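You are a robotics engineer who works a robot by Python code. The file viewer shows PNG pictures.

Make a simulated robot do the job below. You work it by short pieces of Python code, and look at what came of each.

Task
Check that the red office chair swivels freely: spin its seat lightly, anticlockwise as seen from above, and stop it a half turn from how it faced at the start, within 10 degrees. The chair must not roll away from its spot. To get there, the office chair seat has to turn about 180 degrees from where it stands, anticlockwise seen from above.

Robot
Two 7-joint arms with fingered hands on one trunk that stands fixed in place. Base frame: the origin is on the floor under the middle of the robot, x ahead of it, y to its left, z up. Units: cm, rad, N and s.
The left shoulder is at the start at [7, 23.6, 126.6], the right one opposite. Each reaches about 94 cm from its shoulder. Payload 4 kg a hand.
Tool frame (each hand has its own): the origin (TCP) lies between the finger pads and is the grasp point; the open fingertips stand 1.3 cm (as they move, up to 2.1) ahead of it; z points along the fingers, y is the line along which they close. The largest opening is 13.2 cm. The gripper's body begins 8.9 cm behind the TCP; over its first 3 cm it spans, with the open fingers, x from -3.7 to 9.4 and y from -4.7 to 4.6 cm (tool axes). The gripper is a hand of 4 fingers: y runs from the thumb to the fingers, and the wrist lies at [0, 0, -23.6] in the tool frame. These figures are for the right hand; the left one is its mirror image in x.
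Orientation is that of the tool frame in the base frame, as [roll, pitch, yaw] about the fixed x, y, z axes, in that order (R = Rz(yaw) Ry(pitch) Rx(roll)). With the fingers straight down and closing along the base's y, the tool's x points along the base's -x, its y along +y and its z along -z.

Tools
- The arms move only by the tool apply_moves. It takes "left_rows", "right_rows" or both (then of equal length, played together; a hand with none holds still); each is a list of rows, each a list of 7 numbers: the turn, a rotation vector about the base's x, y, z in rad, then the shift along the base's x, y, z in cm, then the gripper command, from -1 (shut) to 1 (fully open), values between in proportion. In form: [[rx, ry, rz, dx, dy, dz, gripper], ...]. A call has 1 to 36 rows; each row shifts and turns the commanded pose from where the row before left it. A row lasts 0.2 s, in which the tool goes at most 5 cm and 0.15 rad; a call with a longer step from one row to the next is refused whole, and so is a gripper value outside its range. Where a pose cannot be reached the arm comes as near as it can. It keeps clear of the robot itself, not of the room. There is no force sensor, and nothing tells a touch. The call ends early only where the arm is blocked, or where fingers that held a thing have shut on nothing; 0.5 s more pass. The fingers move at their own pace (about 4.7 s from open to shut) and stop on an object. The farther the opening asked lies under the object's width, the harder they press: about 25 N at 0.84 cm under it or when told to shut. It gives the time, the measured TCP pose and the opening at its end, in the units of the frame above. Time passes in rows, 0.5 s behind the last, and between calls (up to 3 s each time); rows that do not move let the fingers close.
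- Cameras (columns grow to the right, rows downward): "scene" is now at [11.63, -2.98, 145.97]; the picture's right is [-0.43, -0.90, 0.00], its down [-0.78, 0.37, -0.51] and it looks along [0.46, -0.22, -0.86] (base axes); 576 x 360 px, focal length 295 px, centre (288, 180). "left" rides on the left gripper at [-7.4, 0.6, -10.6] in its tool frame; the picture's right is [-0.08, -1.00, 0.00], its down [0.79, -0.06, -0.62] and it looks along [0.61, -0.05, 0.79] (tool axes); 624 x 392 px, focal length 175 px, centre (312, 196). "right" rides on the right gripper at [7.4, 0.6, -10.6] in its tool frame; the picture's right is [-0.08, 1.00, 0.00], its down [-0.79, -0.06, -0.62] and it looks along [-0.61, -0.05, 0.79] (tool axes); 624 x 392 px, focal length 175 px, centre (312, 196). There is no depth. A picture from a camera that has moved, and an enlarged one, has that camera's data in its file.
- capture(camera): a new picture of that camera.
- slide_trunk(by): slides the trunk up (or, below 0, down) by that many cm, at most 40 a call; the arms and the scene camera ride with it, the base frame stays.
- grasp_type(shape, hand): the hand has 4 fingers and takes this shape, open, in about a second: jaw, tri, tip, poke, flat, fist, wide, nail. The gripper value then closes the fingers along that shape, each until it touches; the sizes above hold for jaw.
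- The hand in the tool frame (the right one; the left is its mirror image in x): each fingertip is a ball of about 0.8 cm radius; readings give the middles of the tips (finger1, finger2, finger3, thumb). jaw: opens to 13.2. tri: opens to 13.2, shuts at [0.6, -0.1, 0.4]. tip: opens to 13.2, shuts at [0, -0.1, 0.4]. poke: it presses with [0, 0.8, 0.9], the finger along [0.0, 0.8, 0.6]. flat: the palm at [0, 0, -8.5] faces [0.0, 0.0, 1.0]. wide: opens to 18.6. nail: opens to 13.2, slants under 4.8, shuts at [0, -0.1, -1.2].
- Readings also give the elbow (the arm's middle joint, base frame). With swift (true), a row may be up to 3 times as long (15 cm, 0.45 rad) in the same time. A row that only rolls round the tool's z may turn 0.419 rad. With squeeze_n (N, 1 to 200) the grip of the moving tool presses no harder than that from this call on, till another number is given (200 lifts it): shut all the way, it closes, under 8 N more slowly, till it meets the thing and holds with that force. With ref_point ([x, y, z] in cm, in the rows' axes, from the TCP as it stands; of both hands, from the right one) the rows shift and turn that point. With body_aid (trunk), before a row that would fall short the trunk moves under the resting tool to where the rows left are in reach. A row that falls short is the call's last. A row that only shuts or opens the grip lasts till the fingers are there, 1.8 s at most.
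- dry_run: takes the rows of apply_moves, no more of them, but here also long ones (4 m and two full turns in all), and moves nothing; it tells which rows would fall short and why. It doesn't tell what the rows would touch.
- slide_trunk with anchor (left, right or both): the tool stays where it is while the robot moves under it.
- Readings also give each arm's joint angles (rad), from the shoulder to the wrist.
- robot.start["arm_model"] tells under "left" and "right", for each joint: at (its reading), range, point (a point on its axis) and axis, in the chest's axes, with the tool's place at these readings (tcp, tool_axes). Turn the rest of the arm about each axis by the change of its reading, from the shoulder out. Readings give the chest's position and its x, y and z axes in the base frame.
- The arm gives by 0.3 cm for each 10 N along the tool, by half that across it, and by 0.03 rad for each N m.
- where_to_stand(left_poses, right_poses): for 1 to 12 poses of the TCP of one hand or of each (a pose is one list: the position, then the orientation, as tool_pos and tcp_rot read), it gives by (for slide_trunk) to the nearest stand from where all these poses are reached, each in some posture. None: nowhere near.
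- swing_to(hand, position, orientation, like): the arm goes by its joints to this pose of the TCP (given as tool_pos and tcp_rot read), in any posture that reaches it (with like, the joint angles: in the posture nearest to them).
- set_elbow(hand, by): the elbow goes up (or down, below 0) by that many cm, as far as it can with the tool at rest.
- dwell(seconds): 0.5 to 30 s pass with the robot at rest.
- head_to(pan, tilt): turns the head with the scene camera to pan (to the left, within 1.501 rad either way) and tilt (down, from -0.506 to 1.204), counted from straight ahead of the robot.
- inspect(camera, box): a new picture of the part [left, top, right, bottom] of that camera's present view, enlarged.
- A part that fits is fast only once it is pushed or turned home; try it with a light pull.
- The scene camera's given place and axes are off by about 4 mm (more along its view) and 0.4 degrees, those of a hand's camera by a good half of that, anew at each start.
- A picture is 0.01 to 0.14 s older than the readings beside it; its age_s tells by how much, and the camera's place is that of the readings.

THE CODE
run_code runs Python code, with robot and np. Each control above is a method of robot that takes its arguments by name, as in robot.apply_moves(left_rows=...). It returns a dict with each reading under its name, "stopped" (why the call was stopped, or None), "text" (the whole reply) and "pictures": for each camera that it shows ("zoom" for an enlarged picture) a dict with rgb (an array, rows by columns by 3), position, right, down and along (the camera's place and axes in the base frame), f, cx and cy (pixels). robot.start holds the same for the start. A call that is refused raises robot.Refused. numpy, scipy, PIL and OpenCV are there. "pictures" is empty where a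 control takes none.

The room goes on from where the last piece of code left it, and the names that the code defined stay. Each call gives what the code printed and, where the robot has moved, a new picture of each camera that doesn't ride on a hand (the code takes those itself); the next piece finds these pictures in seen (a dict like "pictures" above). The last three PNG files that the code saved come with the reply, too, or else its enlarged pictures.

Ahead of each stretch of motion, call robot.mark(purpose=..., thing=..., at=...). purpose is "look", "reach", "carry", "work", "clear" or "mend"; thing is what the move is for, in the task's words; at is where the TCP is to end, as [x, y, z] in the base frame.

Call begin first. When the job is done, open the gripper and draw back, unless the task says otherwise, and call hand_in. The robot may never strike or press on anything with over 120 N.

Request:
begin()

```text
The code runs in /workdir/runs/start0.
clock: 0.0
left_tool_pos: [54.35, 15.26, 123.11]
left_tcp_rot: [3.141, -0.003, 3.141]
left_grip_width: 13.18
left_shape: jaw
left_fingertips: [[-2.33, 7.45, 0.51], [0.03, 7.47, 0.45], [2.31, 7.4, 0.46], [-0.03, -7.64, 0.41]]
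left_joint angles: [2.464, 0.323, -2.15, 1.484, -1.461, 0.843, -2.189]
left_elbow: [29.58, 32.12, 152.12]
right_tool_pos: [49.53, -26.15, 123.01]
right_tcp_rot: [3.141, 0.0, -3.142]
right_grip_width: 13.18
right_shape: jaw
right_fingertips: [[2.33, 7.45, 0.47], [-0.02, 7.39, 0.51], [-2.34, 7.43, 0.46], [-0.03, -7.52, 0.35]]
right_joint angles: [-0.501, 2.553, 0.848, 1.737, -1.459, 0.812, 0.871]
right_elbow: [23.38, -40.95, 152.07]
trunk travel left (down, up): [-74.6, 19.4]
chest position: [0.38, -0.12, 126.57]
chest axes: [[1.0, 0.0, -0.0034], [0.0, 1.0, 0.0005], [0.0034, -0.0005, 1.0]]
head pan, tilt: [-0.443, 1.038]
at 0 s; pictures: scene
```

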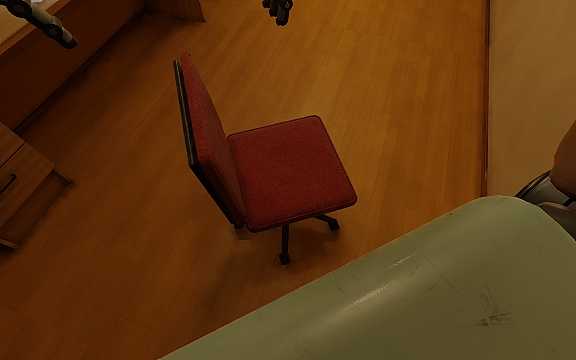

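```python
from PIL import Image
print(robot.start.keys())
print(robot.start['arm_model'])
def save(p,name,scale=1,gain=1.0):
    im=Image.fromarray(np.clip((p['rgb']/255.)**(1/gain)*255,0,255).astype(np.uint8))
    if scale!=1: im=im.resize((int(im.width*scale),int(im.height*scale)),Image.LANCZOS)
    im.save(name)
def info(p): return {k:(np.round(v,3).tolist() if k!='rgb' else v.shape) for k,v in p.items() if not isinstance(v,str)}
s0=robot.capture(camera='scene')['pictures']['scene']
l0=robot.capture(camera='left')['pictures']['left']
r0=robot.capture(camera='right')['pictures']['right']
z0=robot.inspect(camera='scene',box=[130,30,400,290])['pictures']['zoom']
for p in (s0,l0,r0,z0): print(info(p))
save(l0,'l0.png',2,1.5);save(r0,'r0.png',2,1.5);save(z0,'z0.png',1.5,1.7)
```

```text
dict_keys(['stopped', 'text', 'clock', 'left_tool_pos', 'left_tcp_rot', 'left_grip_width', 'left_shape', 'left_fingertips', 'left_joint angles', 'left_elbow', 'right_tool_pos', 'right_tcp_rot', 'right_grip_width', 'right_shape', 'right_fingertips', 'right_joint angles', 'right_elbow', 'trunk travel left (down, up)', 'chest position', 'chest axes', 'head pan, tilt', 'pictures', 'arm_model'])
{'left': {'at': [2.46493, 0.32271, -2.15077, 1.48405, -1.46084, 0.84387, -2.18812], 'range': [[-1.15192, 2.96706], [-0.40143, 2.56563], [-2.56563, 2.56563], [0.03491, 2.51327], [-1.46608, 1.46608], [-2.00713, 2.00713], [-3.00197, 3.00197]], 'point': [[6.57, 16.28, 0.04], [6.57, 23.61, 0.04], [12.73, 26.92, 7.76], [28.97, 32.14, 25.37], [48.67, 11.98, 25.78], [53.48, 15.37, 20.59], [53.51, 15.37, 15.09]], 'axis': [[0.0, -1.0, 0.0005], [-0.7818, 0.0003, 0.6236], [-0.5914, -0.3174, -0.7413], [0.5456, 0.5194, -0.6577], [-0.5377, -0.385, -0.7501], [-0.579, 0.8153, -0.0034], [-0.0055, 0.0002, 1.0]], 'slides':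 [False, False, False, False, False, False, False], 'tcp': [53.61, 15.37, -3.04], 'tool_axes': [[-1.0, -0.0003, -0.0055], [-0.0003, 1.0, -0.0002], [0.0055, -0.0002, -1.0]]}, 'right': {'at': [-0.50178, 2.55377, 0.84875, 1.73713, -1.45962, 0.8121, 0.8704], 'range': [[-1.15192, 2.96706], [-0.40143, 2.56563], [-2.56563, 2.56563], [0.03491, 2.51327], [-1.46608, 1.46608], [-2.00713, 2.00713], [-3.00197, 3.00197]], 'point': [[6.57, -16.17, 0.06], [6.57, -23.49, 0.06], [10.71, -29.27, 7.68], [22.83, -40.78, 25.62], [44.16, -22.35, 25.88], [48.55, -26.03, 20.51], [48.58, -26.03, 15.01]], 'axis': [[0.0, -1.0, 0.0005], [-0.8784, 0.0002, 0.4779], [0.3977, -0.5542, 0.7312], [-0.484, 0.5504, 0.6804], [0.5213, -0.4432, 0.7293], [0.6449, 0.7643, 0.0035], [0.0062, -0.0007, -1.0]], 'slides': [False, False, False, False, False, False, False], 'tcp': [48.69, -26.04, -3.13], 'tool_axes': [[-1.0, 0.0005, -0.0062], [0.0005, 1.0, -0.0006], [0.0062, -0.0007, -1.0]]}}
{'position': [11.63, -2.98, 145.97], 'right': [-0.43, -0.903, 0.001], 'down': [-0.78, 0.37, -0.505], 'along': [0.456, -0.218, -0.863], 'f': 295.0, 'cx': 288.0, 'cy': 180.0, 'age_s': 0.038, 'rgb': (360, 576, 3)}
{'position': [61.89, 15.87, 133.81], 'right': [0.076, -0.997, -0.0], 'down': [-0.784, -0.06, 0.618], 'along': [-0.616, -0.047, -0.786], 'f': 174.9, 'cx': 312.0, 'cy': 196.0, 'age_s': 0.047, 'rgb': (392, 624, 3)}
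{'position': [42.2, -25.55, 133.65], 'right': [0.076, 0.997, -0.001], 'down': [0.785, -0.06, 0.617], 'along': [0.615, -0.047, -0.787], 'f': 174.9, 'cx': 312.0, 'cy': 196.0, 'age_s': 0.028, 'rgb': (392, 624, 3)}
{'position': [11.63, -2.98, 145.97], 'right': [-0.43, -0.903, 0.001], 'down': [-0.78, 0.37, -0.505], 'along': [0.456, -0.218, -0.863], 'f': 408.5, 'cx': 319.8, 'cy': 207.7, 'age_s': 0.038, 'rgb': (360, 576, 3)}
at 0 s; pictures: l0.png, r0.png, z0.png
```

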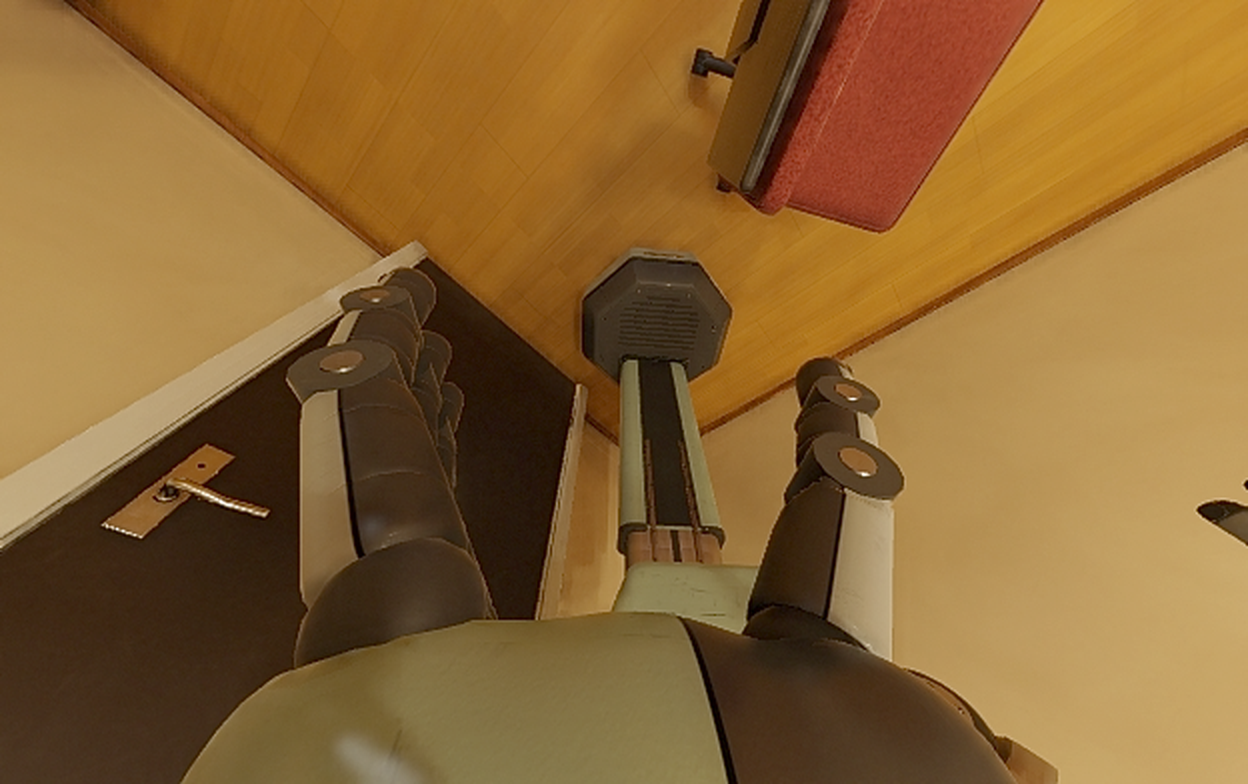

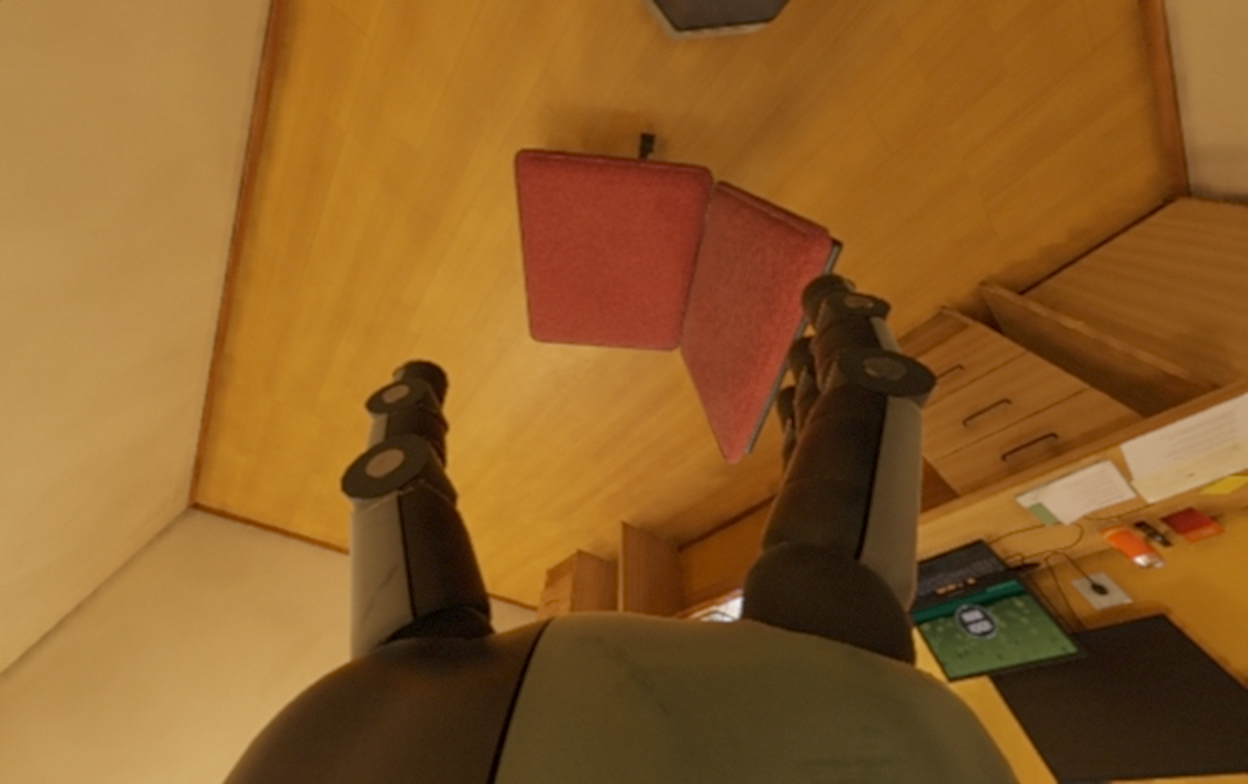

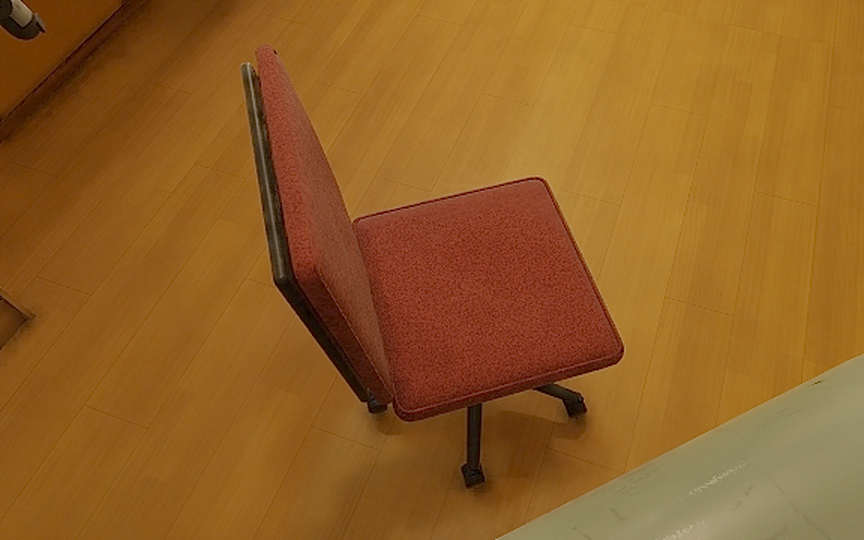

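```python
za=robot.inspect(camera='scene',box=[205,100,375,240])['pictures']['zoom']
zb=robot.inspect(camera='scene',box=[215,190,355,275])['pictures']['zoom']
zc=robot.inspect(camera='right',box=[235,55,435,185])['pictures']['zoom']
for p in (za,zb,zc): print(info(p))
save(za,'za.png',2,1.8);save(zb,'zb.png',2,2.0);save(zc,'zc.png',2,1.5)
```

```text
{'position': [11.63, -2.98, 145.97], 'right': [-0.43, -0.903, 0.001], 'down': [-0.78, 0.37, -0.505], 'along': [0.456, -0.218, -0.863], 'f': 758.7, 'cx': 282.9, 'cy': 205.7, 'age_s': 0.038, 'rgb': (360, 576, 3)}
{'position': [11.63, -2.98, 145.97], 'right': [-0.43, -0.903, 0.001], 'down': [-0.78, 0.37, -0.505], 'along': [0.456, -0.218, -0.863], 'f': 1213.9, 'cx': 300.3, 'cy': -36.0, 'age_s': 0.038, 'rgb': (360, 576, 3)}
{'position': [42.2, -25.55, 133.65], 'right': [0.076, 0.997, -0.001], 'down': [0.785, -0.06, 0.617], 'along': [0.615, -0.047, -0.787], 'f': 527.5, 'cx': 242.6, 'cy': 425.2, 'age_s': 0.028, 'rgb': (392, 624, 3)}
at 0 s; pictures: za.png, zb.png, zc.png
```

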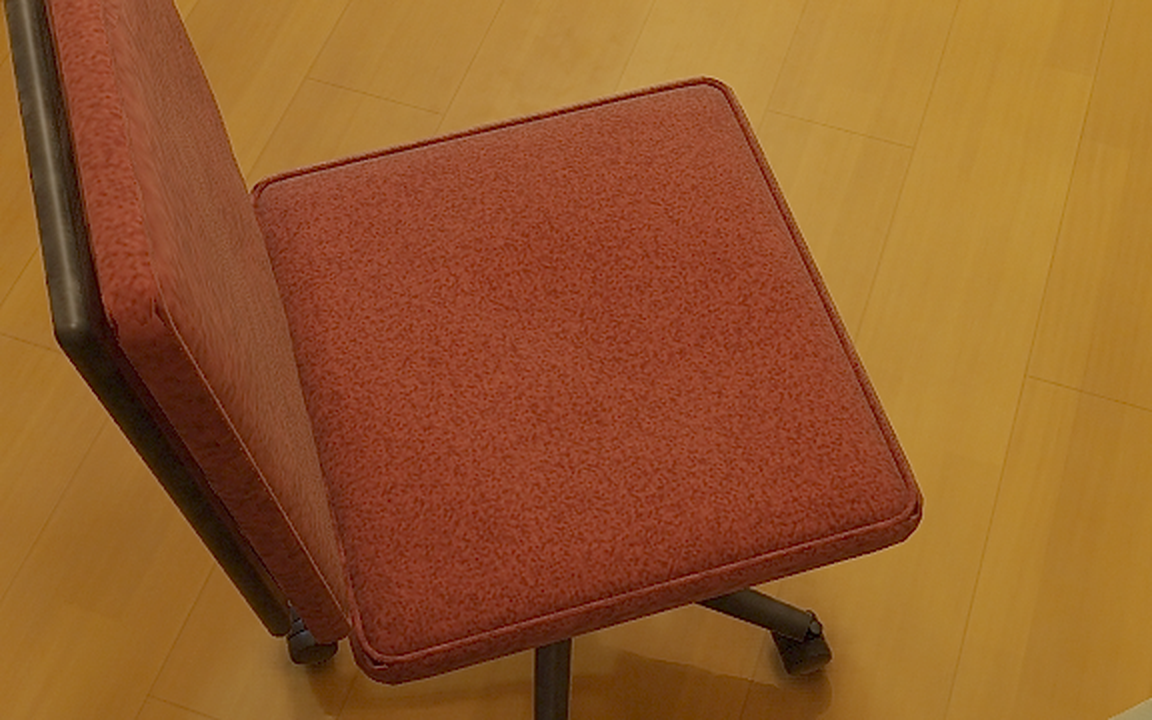

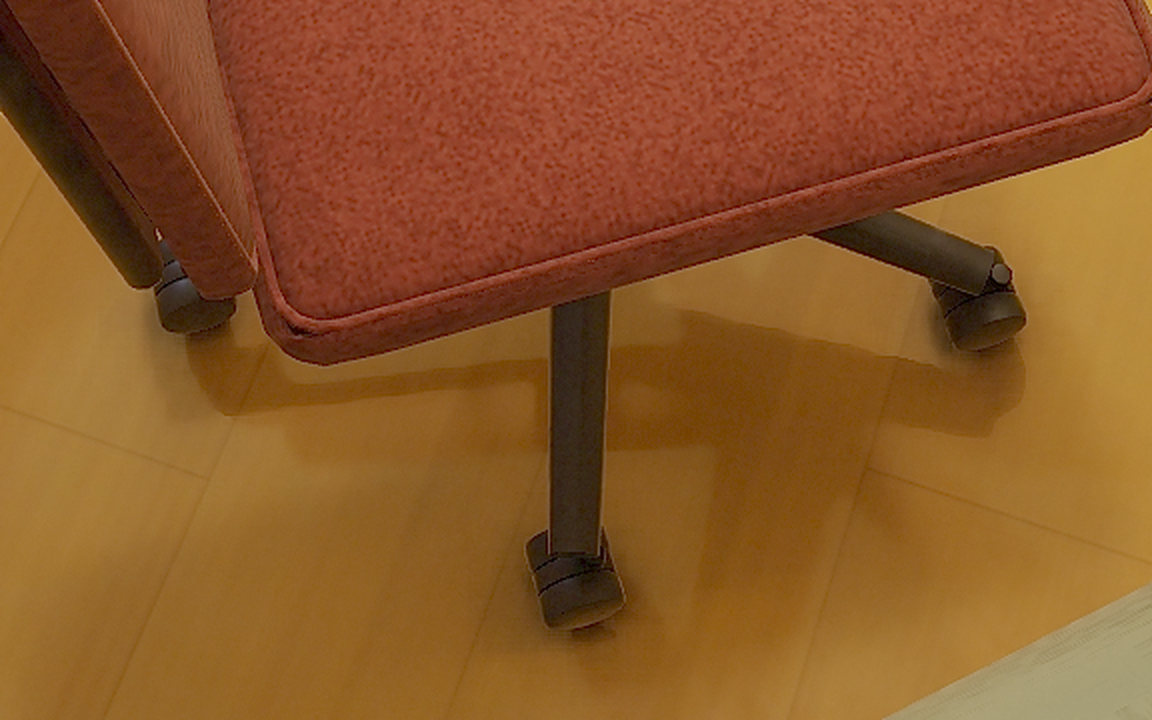

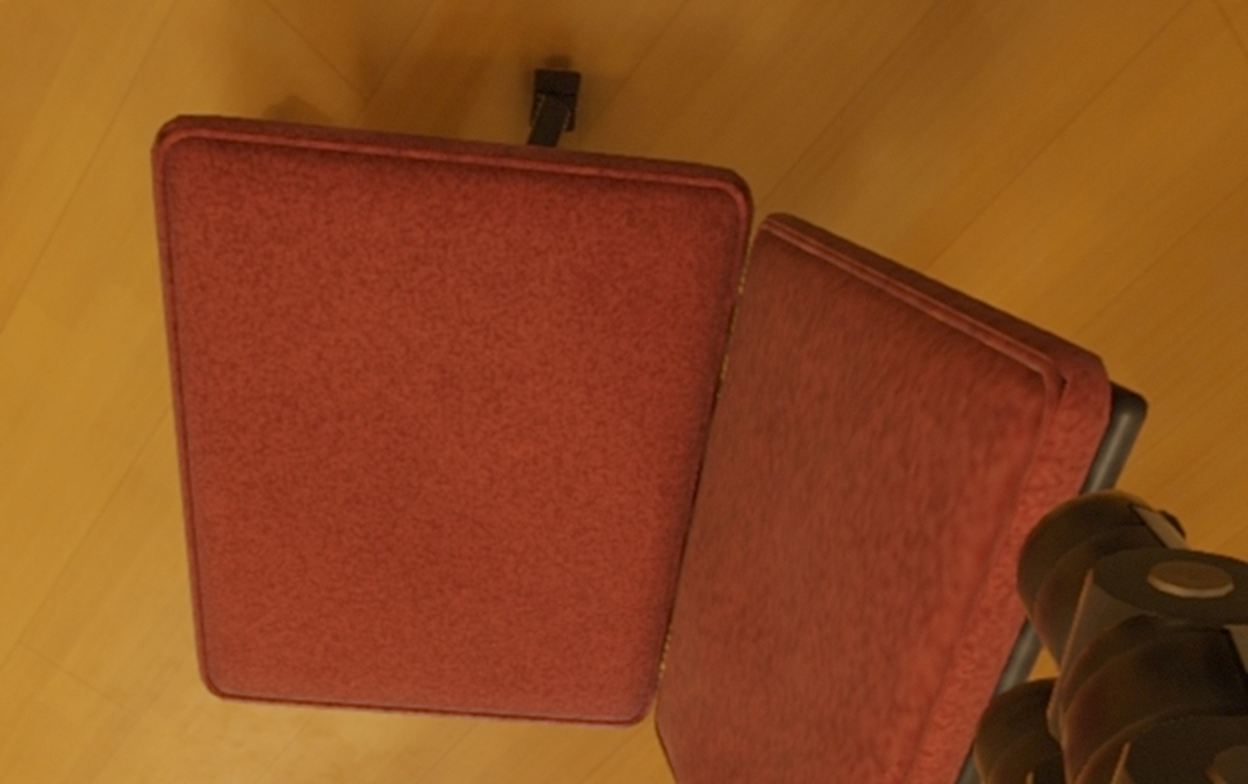

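```python
zd=robot.inspect(camera='scene',box=[120,40,280,185])['pictures']['zoom']
ze=robot.inspect(camera='left',box=[320,0,530,130])['pictures']['zoom']
zf=robot.inspect(camera='right',box=[300,80,460,240])['pictures']['zoom']
for p in (zd,ze,zf): print(info(p))
save(zd,'zd.png',2,1.8);save(ze,'ze.png',2,1.5);save(zf,'zf.png',2,1.5)
```

```text
{'position': [11.63, -2.98, 145.97], 'right': [-0.43, -0.903, 0.001], 'down': [-0.78, 0.37, -0.505], 'along': [0.456, -0.218, -0.863], 'f': 732.5, 'cx': 506.5, 'cy': 347.6, 'age_s': 0.038, 'rgb': (360, 576, 3)}
{'position': [61.89, 15.87, 133.81], 'right': [0.076, -0.997, -0.0], 'down': [-0.784, -0.06, 0.618], 'along': [-0.616, -0.047, -0.786], 'f': 519.8, 'cx': -23.8, 'cy': 582.4, 'age_s': 0.047, 'rgb': (392, 624, 3)}
{'position': [42.2, -25.55, 133.65], 'right': [0.076, 0.997, -0.001], 'down': [0.785, -0.06, 0.617], 'along': [0.615, -0.047, -0.787], 'f': 428.6, 'cx': 145.4, 'cy': 284.2, 'age_s': 0.028, 'rgb': (392, 624, 3)}
at 0 s; pictures: zd.png, ze.png, zf.png
```

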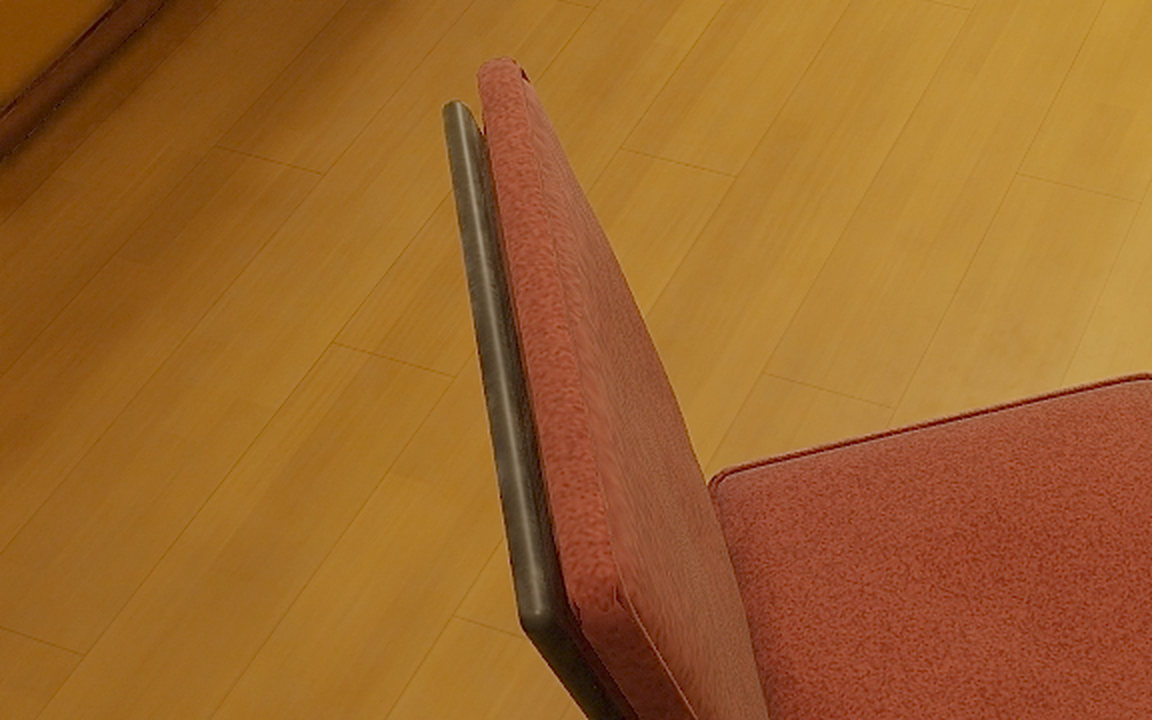

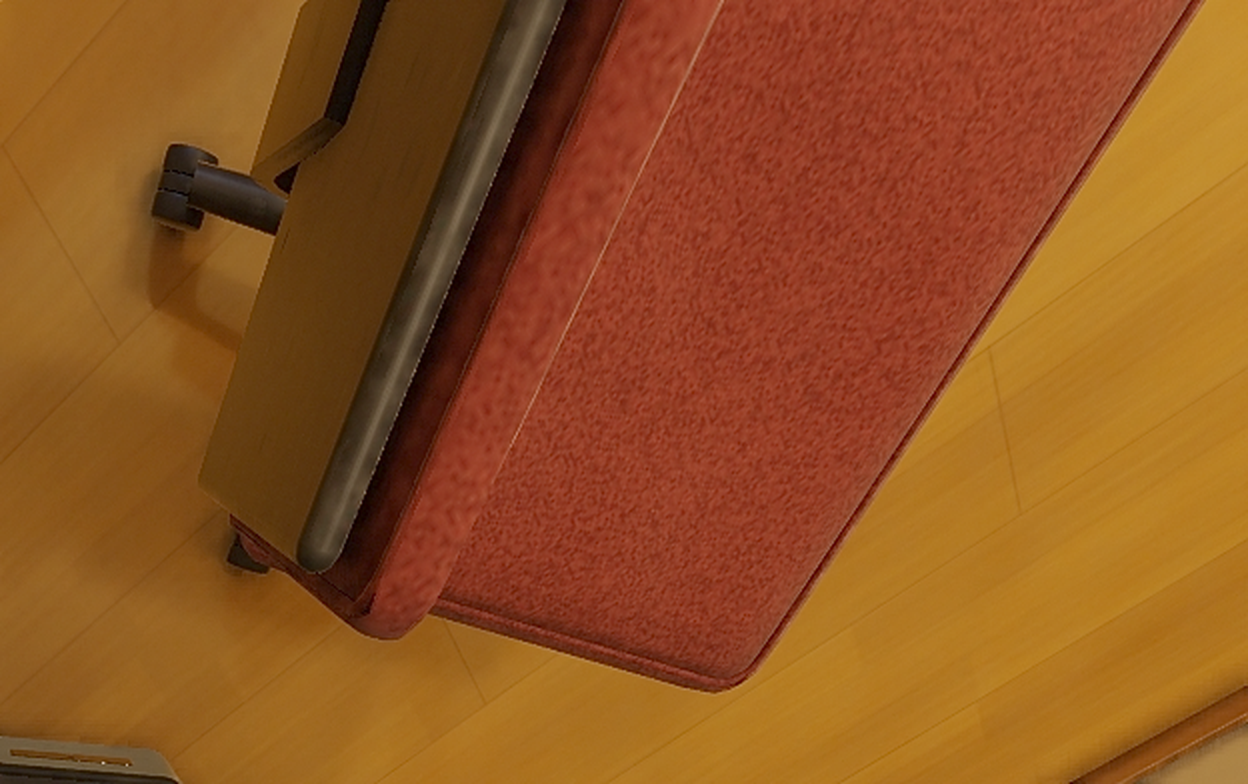

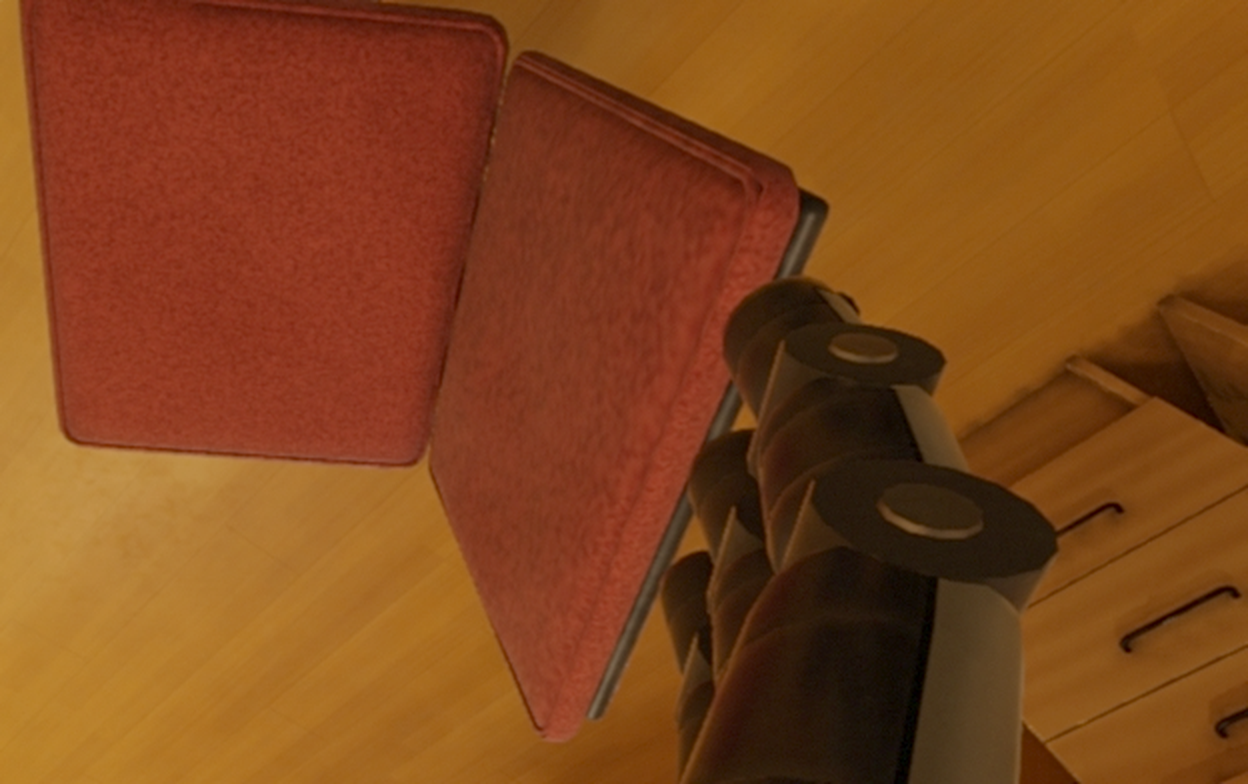

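```python
np.set_printoptions(precision=2,suppress=True,linewidth=150)
def ray(p,u,v,s=2):
    u=u/s;v=v/s
    d=np.array(p['along'])+np.array(p['right'])*(u-p['cx'])/p['f']+np.array(p['down'])*(v-p['cy'])/p['f']
    return np.array(p['position'],float),d/np.linalg.norm(d)
def tri(*rs):
    A=np.zeros((3,3));b=np.zeros(3)
    for o,d in rs:
        M=np.eye(3)-np.outer(d,d);A+=M;b+=M@o
    x=np.linalg.solve(A,b)
    return x,[round(float(np.linalg.norm(np.cross(x-o,d))),2) for o,d in rs]
def onz(r,z):
    o,d=r;return o+d*(z-o[2])/d[2]
def proj(p,X,s=2):
    d=np.array(X)-np.array(p['position'])
    z=d@np.array(p['along'])
    return np.stack([(d@np.array(p['right']))/z*p['f']+p['cx'],(d@np.array(p['down']))/z*p['f']+p['cy']],-1)*s
print('seat near front',tri(ray(za,917,510),ray(zc,168,141),ray(ze,735,682)))
print('seat far front',tri(ray(za,718,82),ray(zc,208,690)))
print('seat far back',tri(ray(za,256,188),ray(zc,645,718)))
print('seat near back',tri(ray(za,372,655),ray(zc,740,192)))
print('back top near',tri(ray(zd,598,600),ray(zf,778,180),ray(ze,395,620)))
print('back top far',tri(ray(zd,500,63),ray(zf,562,735)))
print('shell top near',tri(ray(zd,536,615),ray(zf,815,205),ray(ze,318,555)))
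print('shell top far',tri(ray(zd,454,104),ray(zf,595,714)))
print('back bottom near',tri(ray(zb,250,275),ray(zf,520,60)))
print('castor near',tri(ray(zb,575,580),ray(zc,556,98)))
print('leg end near',tri(ray(zb,575,552),ray(zc,555,98)))
for z in (7,8,9,10):
    print(z,onz(ray(zb,575,552),z),onz(ray(zb,985,268),z),onz(ray(ze,196,186),z),onz(ray(zb,582,300),z+2),onz(ray(zb,850,224),z+1),onz(ray(ze,283,213),z+1))
print('castors',onz(ray(zb,575,580),3),onz(ray(zb,978,305),3),onz(ray(zb,192,290),3),onz(ray(ze,183,187),3))
```

```text
seat near front (array([ 46.27, -48.21,  44.83]), [0.27, 0.66, 0.57])
seat far front (array([ 91.59, -56.58,  42.3 ]), [0.15, 0.15])
seat far back (array([ 96.48, -14.2 ,  44.44]), [0.16, 0.16])
seat near back (array([53.28, -7.74, 43.63]), [0.14, 0.14])
back top near (array([54.99, -2.15, 88.41]), [0.19, 0.22, 0.16])
back top far (array([95.2 , -8.38, 88.83]), [0.09, 0.09])
shell top near (array([56.78,  0.93, 86.69]), [0.1, 0.21, 0.21])
shell top far (array([95.85, -5.03, 86.44]), [0.04, 0.04])
back bottom near (array([54.85, -6.5 , 46.74]), [0.17, 0.17])
castor near (array([ 48.68, -18.87,  -1.19]), [0.16, 0.16])
leg end near (array([ 48.52, -19.1 ,   4.8 ]), [0.06, 0.06])
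7 [ 47.98 -18.8    7.  ] [ 53.07 -48.95   7.  ] [74.88 -4.86  7.  ] [ 61.06 -25.41   9.  ] [ 58.85 -42.57   8.  ] [ 73.63 -12.85   8.  ]
8 [ 47.72 -18.68   8.  ] [ 52.77 -48.62   8.  ] [74.77 -4.7   8.  ] [ 60.7  -25.25  10.  ] [ 58.5  -42.29   9.  ] [ 73.53 -12.62   9.  ]
9 [ 47.46 -18.57   9.  ] [ 52.47 -48.28   9.  ] [74.67 -4.53  9.  ] [ 60.34 -25.09  11.  ] [ 58.16 -42.    10.  ] [ 73.44 -12.39  10.  ]
10 [ 47.2  -18.45  10.  ] [ 52.17 -47.95  10.  ] [74.57 -4.37 10.  ] [ 59.98 -24.92  12.  ] [ 57.82 -41.71  11.  ] [ 73.35 -12.17  11.  ]
castors [ 47.52 -18.55   3.  ] [ 52.29 -48.63   3.  ] [74.33 -4.58  3.  ] [75.13 -4.34  3.  ]
at 0 s; pictures: none, as the robot has not moved
```

```python
from scipy.optimize import least_squares
for z in (5,6,7):
    P=[onz(ray(ze,196,186),z)[:2],onz(ray(zb,575,552),z)[:2],onz(ray(zb,985,268),z)[:2]]
    f=lambda q:np.concatenate([q[:2]+q[2]*np.array([np.cos(q[3]+i*2*np.pi/5),np.sin(q[3]+i*2*np.pi/5)])-P[i] for i in range(3)])
    r=least_squares(f,[71,-30,26,1.4]);print(z,r.x,np.degrees(r.x[3]),r.fun)
for z in (43,44,45):
    A=np.array([onz(ray(za,*p),z) for p in [(917,510),(718,82),(256,188),(372,655)]])
    B=np.array([onz(ray(zc,*p),z) for p in [(168,141),(208,690),(645,718),(740,192)]])
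    print(z,A.mean(0),B.mean(0))
def ang(p,a,b,z):
    d=onz(ray(p,*b),z)-onz(ray(p,*a),z);return np.degrees(np.arctan2(d[1],d[0]))
print('dirs',ang(za,(905,520),(400,660),44),ang(za,(690,80),(275,178),44),ang(za,(912,480),(738,105),44),ang(zc,(200,134),(720,184),44),ang(zc,(230,699),(620,723),44),ang(zd,(519,610),(443,112),86.5),ang(ze,(299,545),(505,0),86.5))
C=np.array([71.6,-30.8]);a0=np.radians(-8.8)
def frame(th):
    a=a0+th
    return np.array([-np.cos(a),-np.sin(a)]),np.array([-np.sin(a),np.cos(a)]) # leading dir, rear dir
def tochair(X,th=0):
    l,h=frame(th);v=np.array(X[:2])-C;return np.array([v@l,v@h,X[2]])
for nm,p,uv in [('L shell rear',ze,(400,272)),('L shell front',ze,(440,300)),('L cush rear',ze,(497,300)),('L cush front',ze,(580,300)),('S shell rear',zd,(482,370)),('S cush rear',zd,(527,370)),('S cush front',zd,(574,370)),('R shell rear',zf,(661,580)),('R cush rear',zf,(644,580)),('R cush front',zf,(630,520))]:
    print(nm,[tochair(onz(ray(p,*uv),z)) for z in (86,88,90)])
print('L shell bottom',[tochair(onz(ray(ze,250,280),z)) for z in (45,47,49)])
for X in ([54.99,-2.15,88.41],[95.2,-8.38,88.83],[56.78,0.93,86.69],[95.85,-5.03,86.44],[54.85,-6.5,46.74]): print(tochair(X))
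print('wall',onz(ray(s0,486,10,1),0),onz(ray(s0,481,190,1),0),onz(ray(r0,283,20),0),onz(ray(r0,197,500),0))
print('base front',onz(ray(r0,720,35),0),onz(ray(r0,720,35),15))
```

```text
5 [ 71.65 -30.75  25.93   1.43] 81.94574840993029 [ 0.2   0.11 -0.15 -0.34 -0.05  0.22]
6 [ 71.39 -30.58  25.9    1.43] 81.76941945678162 [ 0.12  0.08 -0.08 -0.22 -0.04  0.14]
7 [ 71.14 -30.41  25.87   1.42] 81.59269167508504 [ 0.05  0.05 -0.01 -0.1  -0.03  0.06]
43 [ 72.27 -31.87  43.  ] [ 72.23 -31.7   43.  ]
44 [ 71.68 -31.59  44.  ] [ 71.9  -31.63  44.  ]
45 [ 71.09 -31.31  45.  ] [ 71.57 -31.57  45.  ]
dirs 81.17197232588104 81.81501817057031 -8.951139457909488 81.0192243575864 81.5973860529261 -8.873922740697457 -8.599220548173971
L shell rear [array([11.14, 29.92, 86.  ]), array([11.38, 30.53, 88.  ]), array([11.61, 31.15, 90.  ])]
L shell front [array([11.51, 28.17, 86.  ]), array([11.73, 28.86, 88.  ]), array([11.94, 29.55, 90.  ])]
L cush rear [array([11.05, 26.21, 86.  ]), array([11.29, 26.98, 88.  ]), array([11.52, 27.75, 90.  ])]
L cush front [array([10.38, 23.35, 86.  ]), array([10.64, 24.24, 88.  ]), array([10.91, 25.13, 90.  ])]
S shell rear [array([ 1.99, 30.06, 86.  ]), array([ 4.04, 29.66, 88.  ]), array([ 6.09, 29.27, 90.  ])]
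S cush rear [array([ 2.69, 27.71, 86.  ]), array([ 4.72, 27.39, 88.  ]), array([ 6.75, 27.08, 90.  ])]
S cush front [array([ 3.42, 25.26, 86.  ]), array([ 5.42, 25.02, 88.  ]), array([ 7.43, 24.79, 90.  ])]
R shell rear [array([-6.34, 29.96, 86.  ]), array([-4.82, 28.73, 88.  ]), array([-3.3, 27.5, 90. ])]
R cush rear [array([-6.43, 28.75, 86.  ]), array([-4.91, 27.57, 88.  ]), array([-3.39, 26.39, 90.  ])]
R cush front [array([-1.42, 26.08, 86.  ]), array([-0.11, 25.02, 88.  ]), array([ 1.21, 23.95, 90.  ])]
L shell bottom [array([ 8.93, 26.61, 45.  ]), array([ 9.11, 27.01, 47.  ]), array([ 9.28, 27.42, 49.  ])]
[20.8  25.77 88.41]
[-19.89  25.77  88.83]
[19.5  29.09 86.69]
[-20.02  29.18  86.44]
[20.27 21.45 46.74]
wall [ 169.16 -267.96    0.  ] [  36.21 -135.08    0.  ] [  14.92 -114.15    0.  ] [ 213.55 -313.21    0.  ]
base front [26.57  1.52  0.  ] [28.33 -1.52 15.  ]
at 0 s; pictures: none, as the robot has not moved
```

```python
from scipy.spatial.transform import Rotation as Rot
a0=np.radians(-8.7); A0=a0+np.pi/2   # world angle of the backrest's middle at the start
Rdown=Rot.from_euler('xyz',[np.pi,0,np.pi])
def pose(phi,r,z,dyaw=0):  # phi: angle on from the backrest's start
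    A=A0+phi
    return np.array([C[0]+r*np.cos(A),C[1]+r*np.sin(A),z]),Rot.from_rotvec([0,0,A-np.pi/2+dyaw])*Rdown
def rows_of(cur,poses,g):
    rows=[];p,R=cur
    gs=g if hasattr(g,'__len__') else [g]*len(poses)
    for (q,S),gg in zip(poses,gs):
        rows.append([*map(float,(S*R.inv()).as_rotvec()),*map(float,q-p),float(gg)]);p,R=q,S
    return rows
cur=(np.array(robot.start['right_tool_pos']),Rot.from_euler('xyz',robot.start['right_tcp_rot']))
goal=pose(np.radians(16),27.0,84)
up=pose(np.radians(16),29.0,108)[0]
ctrl=[cur[0],cur[0]+np.array([9,12,-6]),up,goal[0]]
def bez(c,t): return (1-t)**3*c[0]+3*(1-t)**2*t*c[1]+3*(1-t)*t*t*c[2]+t**3*c[3]
N=18;rv=(goal[1]*cur[1].inv()).as_rotvec()
app=[]
for i in range(1,N+1):
    u=i/N;t=u*u*(3-2*u)
    app.append((bez(ctrl,t),Rot.from_rotvec(rv*min(1,t/0.8))*cur[1]))
rows=rows_of(cur,app,1)
print(np.linalg.norm(np.array(rows)[:,3:6],axis=1))
for p,_ in app[-8:]: print(tochair(p))
arc=[pose(np.radians(a),27,84) for a in range(30,190,12)]
d=robot.dry_run(right_rows=rows_of(cur,app+arc,1));print(d['text'])
```

```text
[0.43 1.23 1.94 2.55 3.06 3.46 3.75 3.94 4.05 4.09 4.1  4.06 3.95 3.73 3.32 2.68 1.78 0.64]
[ 10.06  23.29 103.57]
[ 9.13 24.63 99.85]
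[ 8.44 25.51 96.06]
[ 7.97 25.98 92.39]
[ 7.68 26.14 89.09]
[ 7.52 26.1  86.42]
[ 7.46 26.   84.64]
[ 7.44 25.95 84.  ]
right hand would fall short: row 3, 4, 5, 6, 7, 8, 9, 10, 11, 12, 13, 14, 15, 16, 17, 18, 19, 20, 21, 22, 23, 24, 30, 31, 32 (row 3: joint 2, 5 at its end (1 is at the shoulder); short by 2.1 cm and 0.017 rad; no clear posture reaches the last pose from here; it does with the tool turned by [-0.017, -0.524, 0.0] rad about the base axes; with body_aid the robot looks for a place from which the rows are in reach)
right fingertips at the last pose, as now bent (base frame): [[72.1, -65.2, 83.7], [69.8, -65.1, 83.7], [67.5, -65.0, 83.7], [70.5, -50.2, 83.8]]
at 0 s; pictures: scene
```

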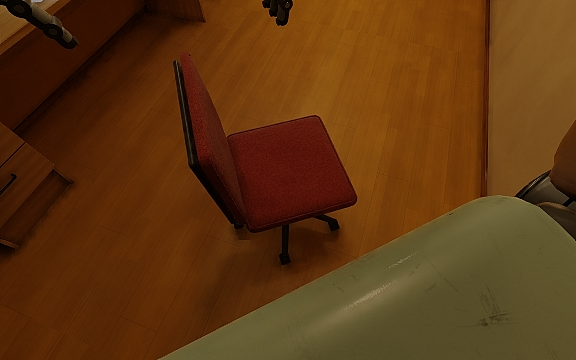

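```python
AM=robot.start['arm_model']
chest0=np.array(robot.start['chest position']);CA=np.array(robot.start['chest axes']).T
def rod(a,t):
    K=np.array([[0,-a[2],a[1]],[a[2],0,-a[0]],[-a[1],a[0],0]]);return np.eye(3)+np.sin(t)*K+(1-np.cos(t))*K@K
MM={h:dict(at=np.array(AM[h]['at']),pt=np.array(AM[h]['point']),ax=np.array(AM[h]['axis'])/np.linalg.norm(AM[h]['axis'],axis=1)[:,None],rg=np.array(AM[h]['range']),tcp=np.array(AM[h]['tcp']),T=np.array(AM[h]['tool_axes']).T) for h in AM}
def fk(h,q,dz=0,full=False):
    m=MM[h];R=np.eye(3);t=np.zeros(3);pts=[]
    for i in range(7):
        pts.append(R@m['pt'][i]+t)
        Ri=rod(m['ax'][i],q[i]-m['at'][i]);t=t+R@(m['pt'][i]-Ri@m['pt'][i]);R=R@Ri
    o=chest0+[0,0,dz]
    p=CA@(R@m['tcp']+t)+o;Rt=CA@R@m['T']
    if full: return p,Rt,np.array([CA@x+o for x in pts])
    return p,Rt
def ik(h,p,R,q0,dz=0,w=0.02,mg=0.03):
    m=MM[h];Rm=R.as_matrix()
    def f(q):
        a,b=fk(h,q,dz);return np.concatenate([a-p,30*Rot.from_matrix(b@Rm.T).as_rotvec(),w*(q-q0)])
    lo,hi=m['rg'][:,0]+mg,m['rg'][:,1]-mg
    r=least_squares(f,np.clip(q0,lo+1e-4,hi-1e-4),bounds=(lo,hi),max_nfev=60)
    return r.x,np.linalg.norm(r.fun[:6])
print(fk('right',MM['right']['at'],full=True))
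rng=np.random.default_rng(0)
import time;t0=time.time()
for h in ('right','left'):
  for dz in (0,-15,-30):
    for a in (16,60,110,150,170):
        p,R=pose(np.radians(a),27,84)
        q,e=ik(h,p,R,MM[h]['at'],dz)
        best=min((ik(h,p,R,rng.uniform(MM[h]['rg'][:,0],MM[h]['rg'][:,1]),dz) for _ in range(4)),key=lambda x:x[1])
        print(h,dz,a,q,round(e,1),'|',best[0],round(best[1],1))
print(time.time()-t0)
```

```text
(array([ 49.06, -26.16, 123.26]), array([[-1.,  0.,  0.],
       [ 0.,  1., -0.],
       [-0., -0., -1.]]), array([[  6.95, -16.29, 126.6 ],
       [  6.95, -23.61, 126.6 ],
       [ 11.12, -29.39, 134.2 ],
       [ 23.3 , -40.91, 152.09],
       [ 44.63, -22.48, 152.29],
       [ 49.  , -26.16, 146.9 ],
       [ 49.01, -26.16, 141.4 ]]))
right 0 16 [-1.12  2.54  0.76  1.82 -0.61  0.14  1.07] 20.7 | [ 1.55 -0.23 -2.54  0.55 -0.92  0.76  0.93] 0.0
right 0 60 [-1.12  2.54  0.68  2.02 -0.71  0.06  0.39] 8.2 | [ 1.35  0.53 -1.61  1.66 -1.44 -0.2   0.22] 0.0
right 0 110 [-1.01  2.42  0.27  1.94 -0.6   0.1  -0.77] 0.0 | [-0.98  2.54  0.14  1.95 -0.45  0.13 -0.71] 0.0
right 0 150 [-1.12  2.54 -0.04  1.38 -0.25  0.54 -1.6 ] 0.4 | [ 0.59  0.19  0.75  1.29 -0.77 -1.96  2.25] 0.0
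right 0 170 [-1.12  2.54 -0.05  1.24 -0.21  0.6  -1.96] 5.9 | [ 0.97  0.37  0.25  0.55  0.8  -1.57  0.65] 0.0
right -15 16 [-1.12  2.54  1.05  1.73 -0.92  0.25  1.05] 15.8 | [ 1.74 -0.37  2.35  0.42  1.41  0.71  2.96] 0.0
right -15 60 [-1.12  2.54  1.1   1.95 -1.19  0.25  0.43] 2.7 | [ 1.81  0.54 -1.78  1.83 -1.44  0.18  0.38] 0.0
right -15 110 [-0.57  2.39  0.25  2.08 -0.82  0.36 -0.77] 0.0 | [-0.7   2.2   0.51  2.06 -1.1   0.29 -0.84] 0.0
right -15 150 [-0.76  2.54 -0.06  1.49 -0.51  0.71 -1.73] 0.0 | [ 1.78  0.01  1.77  1.28  1.44  0.26 -0.61] 0.0
right -15 170 [-1.12  2.54  0.23  0.89 -0.81  0.92 -2.41] 0.4 | [ 1.76  0.55 -2.54  0.41 -1.33  0.85 -2.93] 0.0
right -30 16 [-1.12  2.54  1.38  1.63 -1.25  0.32  0.97] 15.0 | [ 2.09 -0.24 -2.54  0.67 -1.26  1.14  0.72] 0.9
right -30 60 [-0.94  2.54  1.3   1.88 -1.44  0.5   0.36] 2.7 | [-0.94  2.54  1.3   1.88 -1.44  0.5   0.36] 2.7
right -30 110 [-0.34  2.34  0.47  1.99 -1.23  0.65 -0.92] 0.0 | [ 2.67  0.92 -2.45  1.96 -1.44  0.57 -0.96] 0.0
right -30 150 [-0.57  2.54  0.1   1.35 -1.03  0.9  -2.07] 0.0 | [-1.01  2.54 -0.3   0.58  1.44  1.6  -0.12] 5.6
right -30 170 [-0.99  2.54  0.49  0.69 -1.44  0.83 -2.91] 2.6 | [ 1.69  0.62  0.3   0.06 -1.15 -1.98  2.44] 0.7
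left 0 16 [ 1.51 -0.37 -2.54  0.42 -0.93  0.77 -1.9 ] 1.8 | [ 1.25 -0.34 -0.26  0.06 -0.54 -1.29  2.63] 0.0
left 0 60 [ 1.57 -0.31 -2.03  1.06 -1.17  0.22 -0.84] 0.0 | [ 0.55 -0.35 -0.8   1.22  0.58 -1.9   2.75] 0.0
left 0 110 [ 1.21 -0.37 -1.51  1.01 -1.25 -0.38 -0.11] 11.7 | [ 1.21 -0.37 -1.51  1.01 -1.25 -0.38 -0.11] 11.7
left 0 150 [ 1.11 -0.37 -1.42  0.91 -0.94 -0.48  0.27] 24.5 | [ 1.11 -0.37 -1.42  0.91 -0.94 -0.48  0.27] 24.5
left 0 170 [ 1.12 -0.37 -1.39  0.83 -0.82 -0.46  0.48] 29.9 | [ 1.12 -0.37 -1.39  0.83 -0.82 -0.46  0.48] 29.9
left -15 16 [ 1.81 -0.37 -2.54  0.55 -1.05  0.98 -1.91] 0.8 | [ 1.06 -0.37 -0.22  0.82  0.04 -1.92  2.08] 0.0
left -15 60 [ 1.88 -0.25 -1.9   1.21 -1.29  0.42 -0.78] 0.0 | [ 1.78 -0.24 -1.76  1.15 -1.44  0.28 -0.86] 0.0
left -15 110 [ 1.71 -0.37 -1.64  1.18 -1.24  0.14  0.22] 11.3 | [ 1.71 -0.37 -1.64  1.18 -1.24  0.14  0.22] 11.3
left -15 150 [ 1.6  -0.37 -1.62  1.03 -1.    0.01  0.74] 24.0 | [ 1.6  -0.37 -1.62  1.03 -1.    0.01  0.74] 24.0
left -15 170 [ 1.56 -0.37 -1.61  0.92 -0.91 -0.03  0.96] 29.2 | [ 1.56 -0.37 -1.61  0.92 -0.91 -0.03  0.96] 29.2
left -30 16 [ 2.1  -0.35 -2.54  0.66 -1.1   1.17 -1.93] 2.3 | [ 1.61 -0.37  0.34  0.22 -0.93 -1.98  2.97] 0.0
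left -30 60 [ 2.17 -0.29 -1.87  1.08 -1.44  0.73 -0.91] 0.0 | [ 0.75 -0.37 -0.71  1.54  0.35 -1.98  2.97] 15.8
left -30 110 [ 2.23 -0.37 -1.8   1.23 -0.98  0.66  0.47] 11.2 | [ 2.23 -0.37 -1.8   1.23 -0.98  0.66  0.47] 11.2
left -30 150 [ 2.04 -0.37 -1.77  1.08 -0.86  0.44  1.06] 24.1 | [ 2.04 -0.37 -1.77  1.08 -0.86  0.44  1.06] 24.1
left -30 170 [ 1.95 -0.37 -1.77  0.97 -0.81  0.36  1.29] 29.3 | [ 1.99 -0.37 -2.54  0.47  1.2   1.38 -2.97] 39.9
8.871078252792358
at 0 s; pictures: none, as the robot has not moved
```

```python
def cpt(th,d,h,z):
    l,hh=frame(th);return np.array([*(C+d*l+h*hh),z])
def lpose(th,h=31.4,d=15.5,z=81.5,tilt=45,k=0.5,y0=12):
    yaw=np.radians(y0)+k*th
    return cpt(th,d,h,z),Rot.from_rotvec([0,0,yaw])*Rot.from_rotvec([-np.radians(tilt),0,0])*Rdown
def rpose(th,d=-10,h=26.7,z=84,lean=0,tilt=0):
    return cpt(th,d,h,z),Rot.from_rotvec([0,0,a0+th])*Rot.from_rotvec([np.radians(lean),0,0])*Rot.from_rotvec([0,np.radians(tilt),0])*Rdown
print(lpose(0)[1].as_matrix())
for dz in (-10,-15,-20):
    q=MM['left']['at']
    for a in (0,30,60,80,95):
        q,e=ik('left',*lpose(np.radians(a)),q,dz)
        print('L',dz,a,q,round(e,1),fk('left',q,dz,True)[2][[3,5]].round(0).tolist())
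for dz in (-10,-15,-20):
  for d in (-4,-10):
    for lean in (0,10):
        q=MM['right']['at'];es=[]
        for a in (70,80,90,100,120,150,170,180,190):
            q,e=ik('right',*rpose(np.radians(a),d=d,lean=lean),q,dz);es.append(round(e,1))
        print('R',dz,d,lean,np.array(es),q)
```

```text
[[-0.98 -0.15  0.15]
 [-0.21  0.69 -0.69]
 [-0.   -0.71 -0.71]]
L -10 0 [ 1.54  0.65 -1.93  1.56 -0.46  0.29 -1.91] 0.0 [[36.0, 42.0, 115.0], [58.0, 19.0, 98.0]]
L -10 30 [ 1.45  0.59 -1.9   2.13 -0.45 -0.5  -1.49] 0.0 [[37.0, 40.0, 112.0], [38.0, 8.0, 98.0]]
L -10 60 [ 1.06 -0.02 -1.56  1.93 -1.1  -1.11 -0.93] 0.0 [[37.0, 20.0, 100.0], [26.0, -11.0, 98.0]]
L -10 80 [ 0.79 -0.34 -1.47  1.51 -0.67 -1.37 -1.46] 0.0 [[30.0, 9.0, 95.0], [24.0, -25.0, 98.0]]
L -10 95 [ 0.73 -0.37 -1.54  1.39 -0.04 -1.27 -1.95] 6.5 [[28.0, 8.0, 93.0], [26.0, -28.0, 97.0]]
L -15 0 [ 1.63  0.67 -1.91  1.63 -0.52  0.31 -1.85] 0.0 [[36.0, 43.0, 112.0], [58.0, 19.0, 98.0]]
L -15 30 [ 1.58  0.59 -1.87  2.2  -0.56 -0.45 -1.34] 0.0 [[37.0, 40.0, 111.0], [38.0, 8.0, 98.0]]
L -15 60 [ 1.47 -0.13 -1.7   2.   -1.2  -0.88 -0.44] 0.0 [[41.0, 16.0, 108.0], [26.0, -11.0, 98.0]]
L -15 80 [ 0.69 -0.37 -1.34  1.59 -0.6  -1.51 -1.7 ] 0.0 [[27.0, 8.0, 88.0], [24.0, -25.0, 98.0]]
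L -15 95 [ 0.75 -0.37 -1.48  1.48 -0.09 -1.34 -1.95] 7.1 [[29.0, 8.0, 89.0], [26.0, -27.0, 96.0]]
L -20 0 [ 1.72  0.69 -1.89  1.66 -0.58  0.35 -1.79] 0.0 [[35.0, 43.0, 110.0], [58.0, 19.0, 98.0]]
L -20 30 [ 1.67  0.6  -1.78  2.24 -0.68 -0.39 -1.2 ] 0.0 [[37.0, 41.0, 109.0], [38.0, 8.0, 98.0]]
L -20 60 [ 1.66 -0.16 -1.66  2.04 -1.24 -0.73 -0.28] 0.0 [[41.0, 15.0, 109.0], [26.0, -11.0, 98.0]]
L -20 80 [ 1.19 -0.37 -1.41  1.62 -1.34 -1.08 -0.64] 4.0 [[36.0, 8.0, 96.0], [26.0, -21.0, 96.0]]
L -20 95 [ 0.77 -0.37 -1.43  1.56 -0.11 -1.4  -1.97] 8.0 [[29.0, 8.0, 85.0], [26.0, -26.0, 94.0]]
R -10 -4 0 [3.5 0.4 0.  0.  0.  0.  0.  1.8 5.1] [-1.12  2.54  0.09  0.98 -0.43  0.83 -2.47]
R -10 -4 10 [3.7 1.2 0.  0.  0.  0.  0.  2.3 5. ] [-1.12  2.54  0.23  1.04 -0.7   0.61 -2.61]
R -10 -10 0 [7.6 4.4 1.1 0.  0.  0.  0.  0.  1. ] [-1.12  2.54  0.03  1.01 -0.43  0.88 -2.49]
R -10 -10 10 [7.7 5.  2.3 0.  0.  0.  0.  0.  0.9] [-1.12  2.54  0.2   1.07 -0.74  0.64 -2.63]
R -15 -4 0 [2.2 0.  0.  0.  0.  0.  0.  0.9 4.1] [-1.12  2.54  0.19  0.87 -0.64  0.91 -2.64]
R -15 -4 10 [2.4 0.  0.  0.  0.  0.  0.  1.4 4. ] [-1.12  2.54  0.35  0.93 -0.91  0.64 -2.78]
R -15 -10 0 [6.4 3.1 0.  0.  0.  0.  0.  0.  0.1] [-1.12  2.54  0.17  0.87 -0.75  0.95 -2.74]
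R -15 -10 10 [6.5 3.7 0.9 0.  0.  0.  0.  0.  0. ] [-1.12  2.53  0.34  0.94 -1.    0.67 -2.84]
R -20 -4 0 [1.5 0.  0.  0.  0.  0.  0.  1.1 4.1] [-1.12  2.54  0.33  0.75 -0.93  0.92 -2.89]
R -20 -4 10 [1.7 0.  0.  0.  0.  0.  0.  1.2 3.7] [-1.12  2.54  0.5   0.81 -1.14  0.61 -2.97]
R -20 -10 0 [5.7 2.4 0.  0.  0.  0.  0.  0.  0.4] [-1.09  2.54  0.28  0.78 -1.04  0.96 -2.97]
R -20 -10 10 [5.8 3.  0.2 0.  0.  0.  0.  0.  0. ] [-1.07  2.54  0.4   0.87 -1.16  0.68 -2.97]
at 0 s; pictures: none, as the robot has not moved
```

```python
def lpose(th,h=31.4,d=15.3,z=81.5,tilt=50,k=0.3,y0=10):
    yaw=np.radians(y0)+k*th
    return cpt(th,d+0.6*max(th,0),h,z),Rot.from_rotvec([0,0,yaw])*Rot.from_rotvec([-np.radians(tilt),0,0])*Rdown
pre=lpose(np.radians(-8))
robot.mark(purpose='reach',thing='red office chair',at=pre[0].round(1).tolist())
st=robot.slide_trunk(by=-15);print(st['text'])
def curpose(st,h): return np.array(st[h+'_tool_pos']),Rot.from_euler('xyz',st[h+'_tcp_rot'])
def curve(cur,goal,d1,d2,N,rfrac=0.85):
    ctrl=[cur[0],cur[0]+np.array(d1),goal[0]+np.array(d2),goal[0]]
    rv=(goal[1]*cur[1].inv()).as_rotvec();out=[]
    for i in range(1,N+1):
        u=i/N;t=u*u*(3-2*u);v=min(1,u/rfrac);v=v*v*(3-2*v)
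        out.append((bez(ctrl,t),Rot.from_rotvec(rv*v)*cur[1]))
    return out
cl=curpose(st,'left')
app=curve(cl,pre,[3,0,-9],[0,6,5],20)
d=robot.dry_run(left_rows=rows_of(cl,app+[lpose(np.radians(a)) for a in range(0,91,6)],-1));print(d['text'])
```

```text
clock: 2.4
left_tool_pos: [54.28, 15.34, 108.14]
left_tcp_rot: [3.139, -0.003, 3.141]
left_grip_width: 13.18
left_shape: jaw
left_fingertips: [[-2.33, 7.45, 0.51], [0.03, 7.47, 0.45], [2.31, 7.4, 0.46], [-0.03, -7.64, 0.41]]
left_joint angles: [2.464, 0.321, -2.15, 1.478, -1.466, 0.845, -2.194]
left_elbow: [29.51, 31.99, 136.94]
right_tool_pos: [49.5, -26.18, 108.18]
right_tcp_rot: [3.141, 0.0, -3.142]
right_grip_width: 13.18
right_shape: jaw
right_fingertips: [[2.33, 7.45, 0.47], [-0.02, 7.39, 0.51], [-2.34, 7.43, 0.46], [-0.03, -7.52, 0.35]]
right_joint angles: [-0.499, 2.557, 0.846, 1.735, -1.457, 0.815, 0.869]
right_elbow: [23.18, -40.87, 137.46]
trunk travel left (down, up): [-59.6, 34.4]
chest position: [0.29, -0.12, 111.69]
chest axes: [[1.0, 0.0, -0.0031], [0.0, 1.0, 0.0004], [0.0031, -0.0004, 1.0]]
head pan, tilt: [-0.443, 1.038]
left hand would fall short: row 36 (row 36: the arm would meet the robot's body; short by 2.8 cm and 0.017 rad; no clear posture reaches the last pose from here; it does with the tool turned by [-0.209, -0.157, 0.0] rad about the base axes; with body_aid the robot looks for a place from which the rows are in reach)
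left fingertips at the last pose, as now bent (base frame): [[37.3, -37.2, 75.6], [35.5, -38.6, 75.6], [33.7, -40.0, 75.6], [41.3, -46.2, 87.2]]
at 2 s; pictures: scene
```

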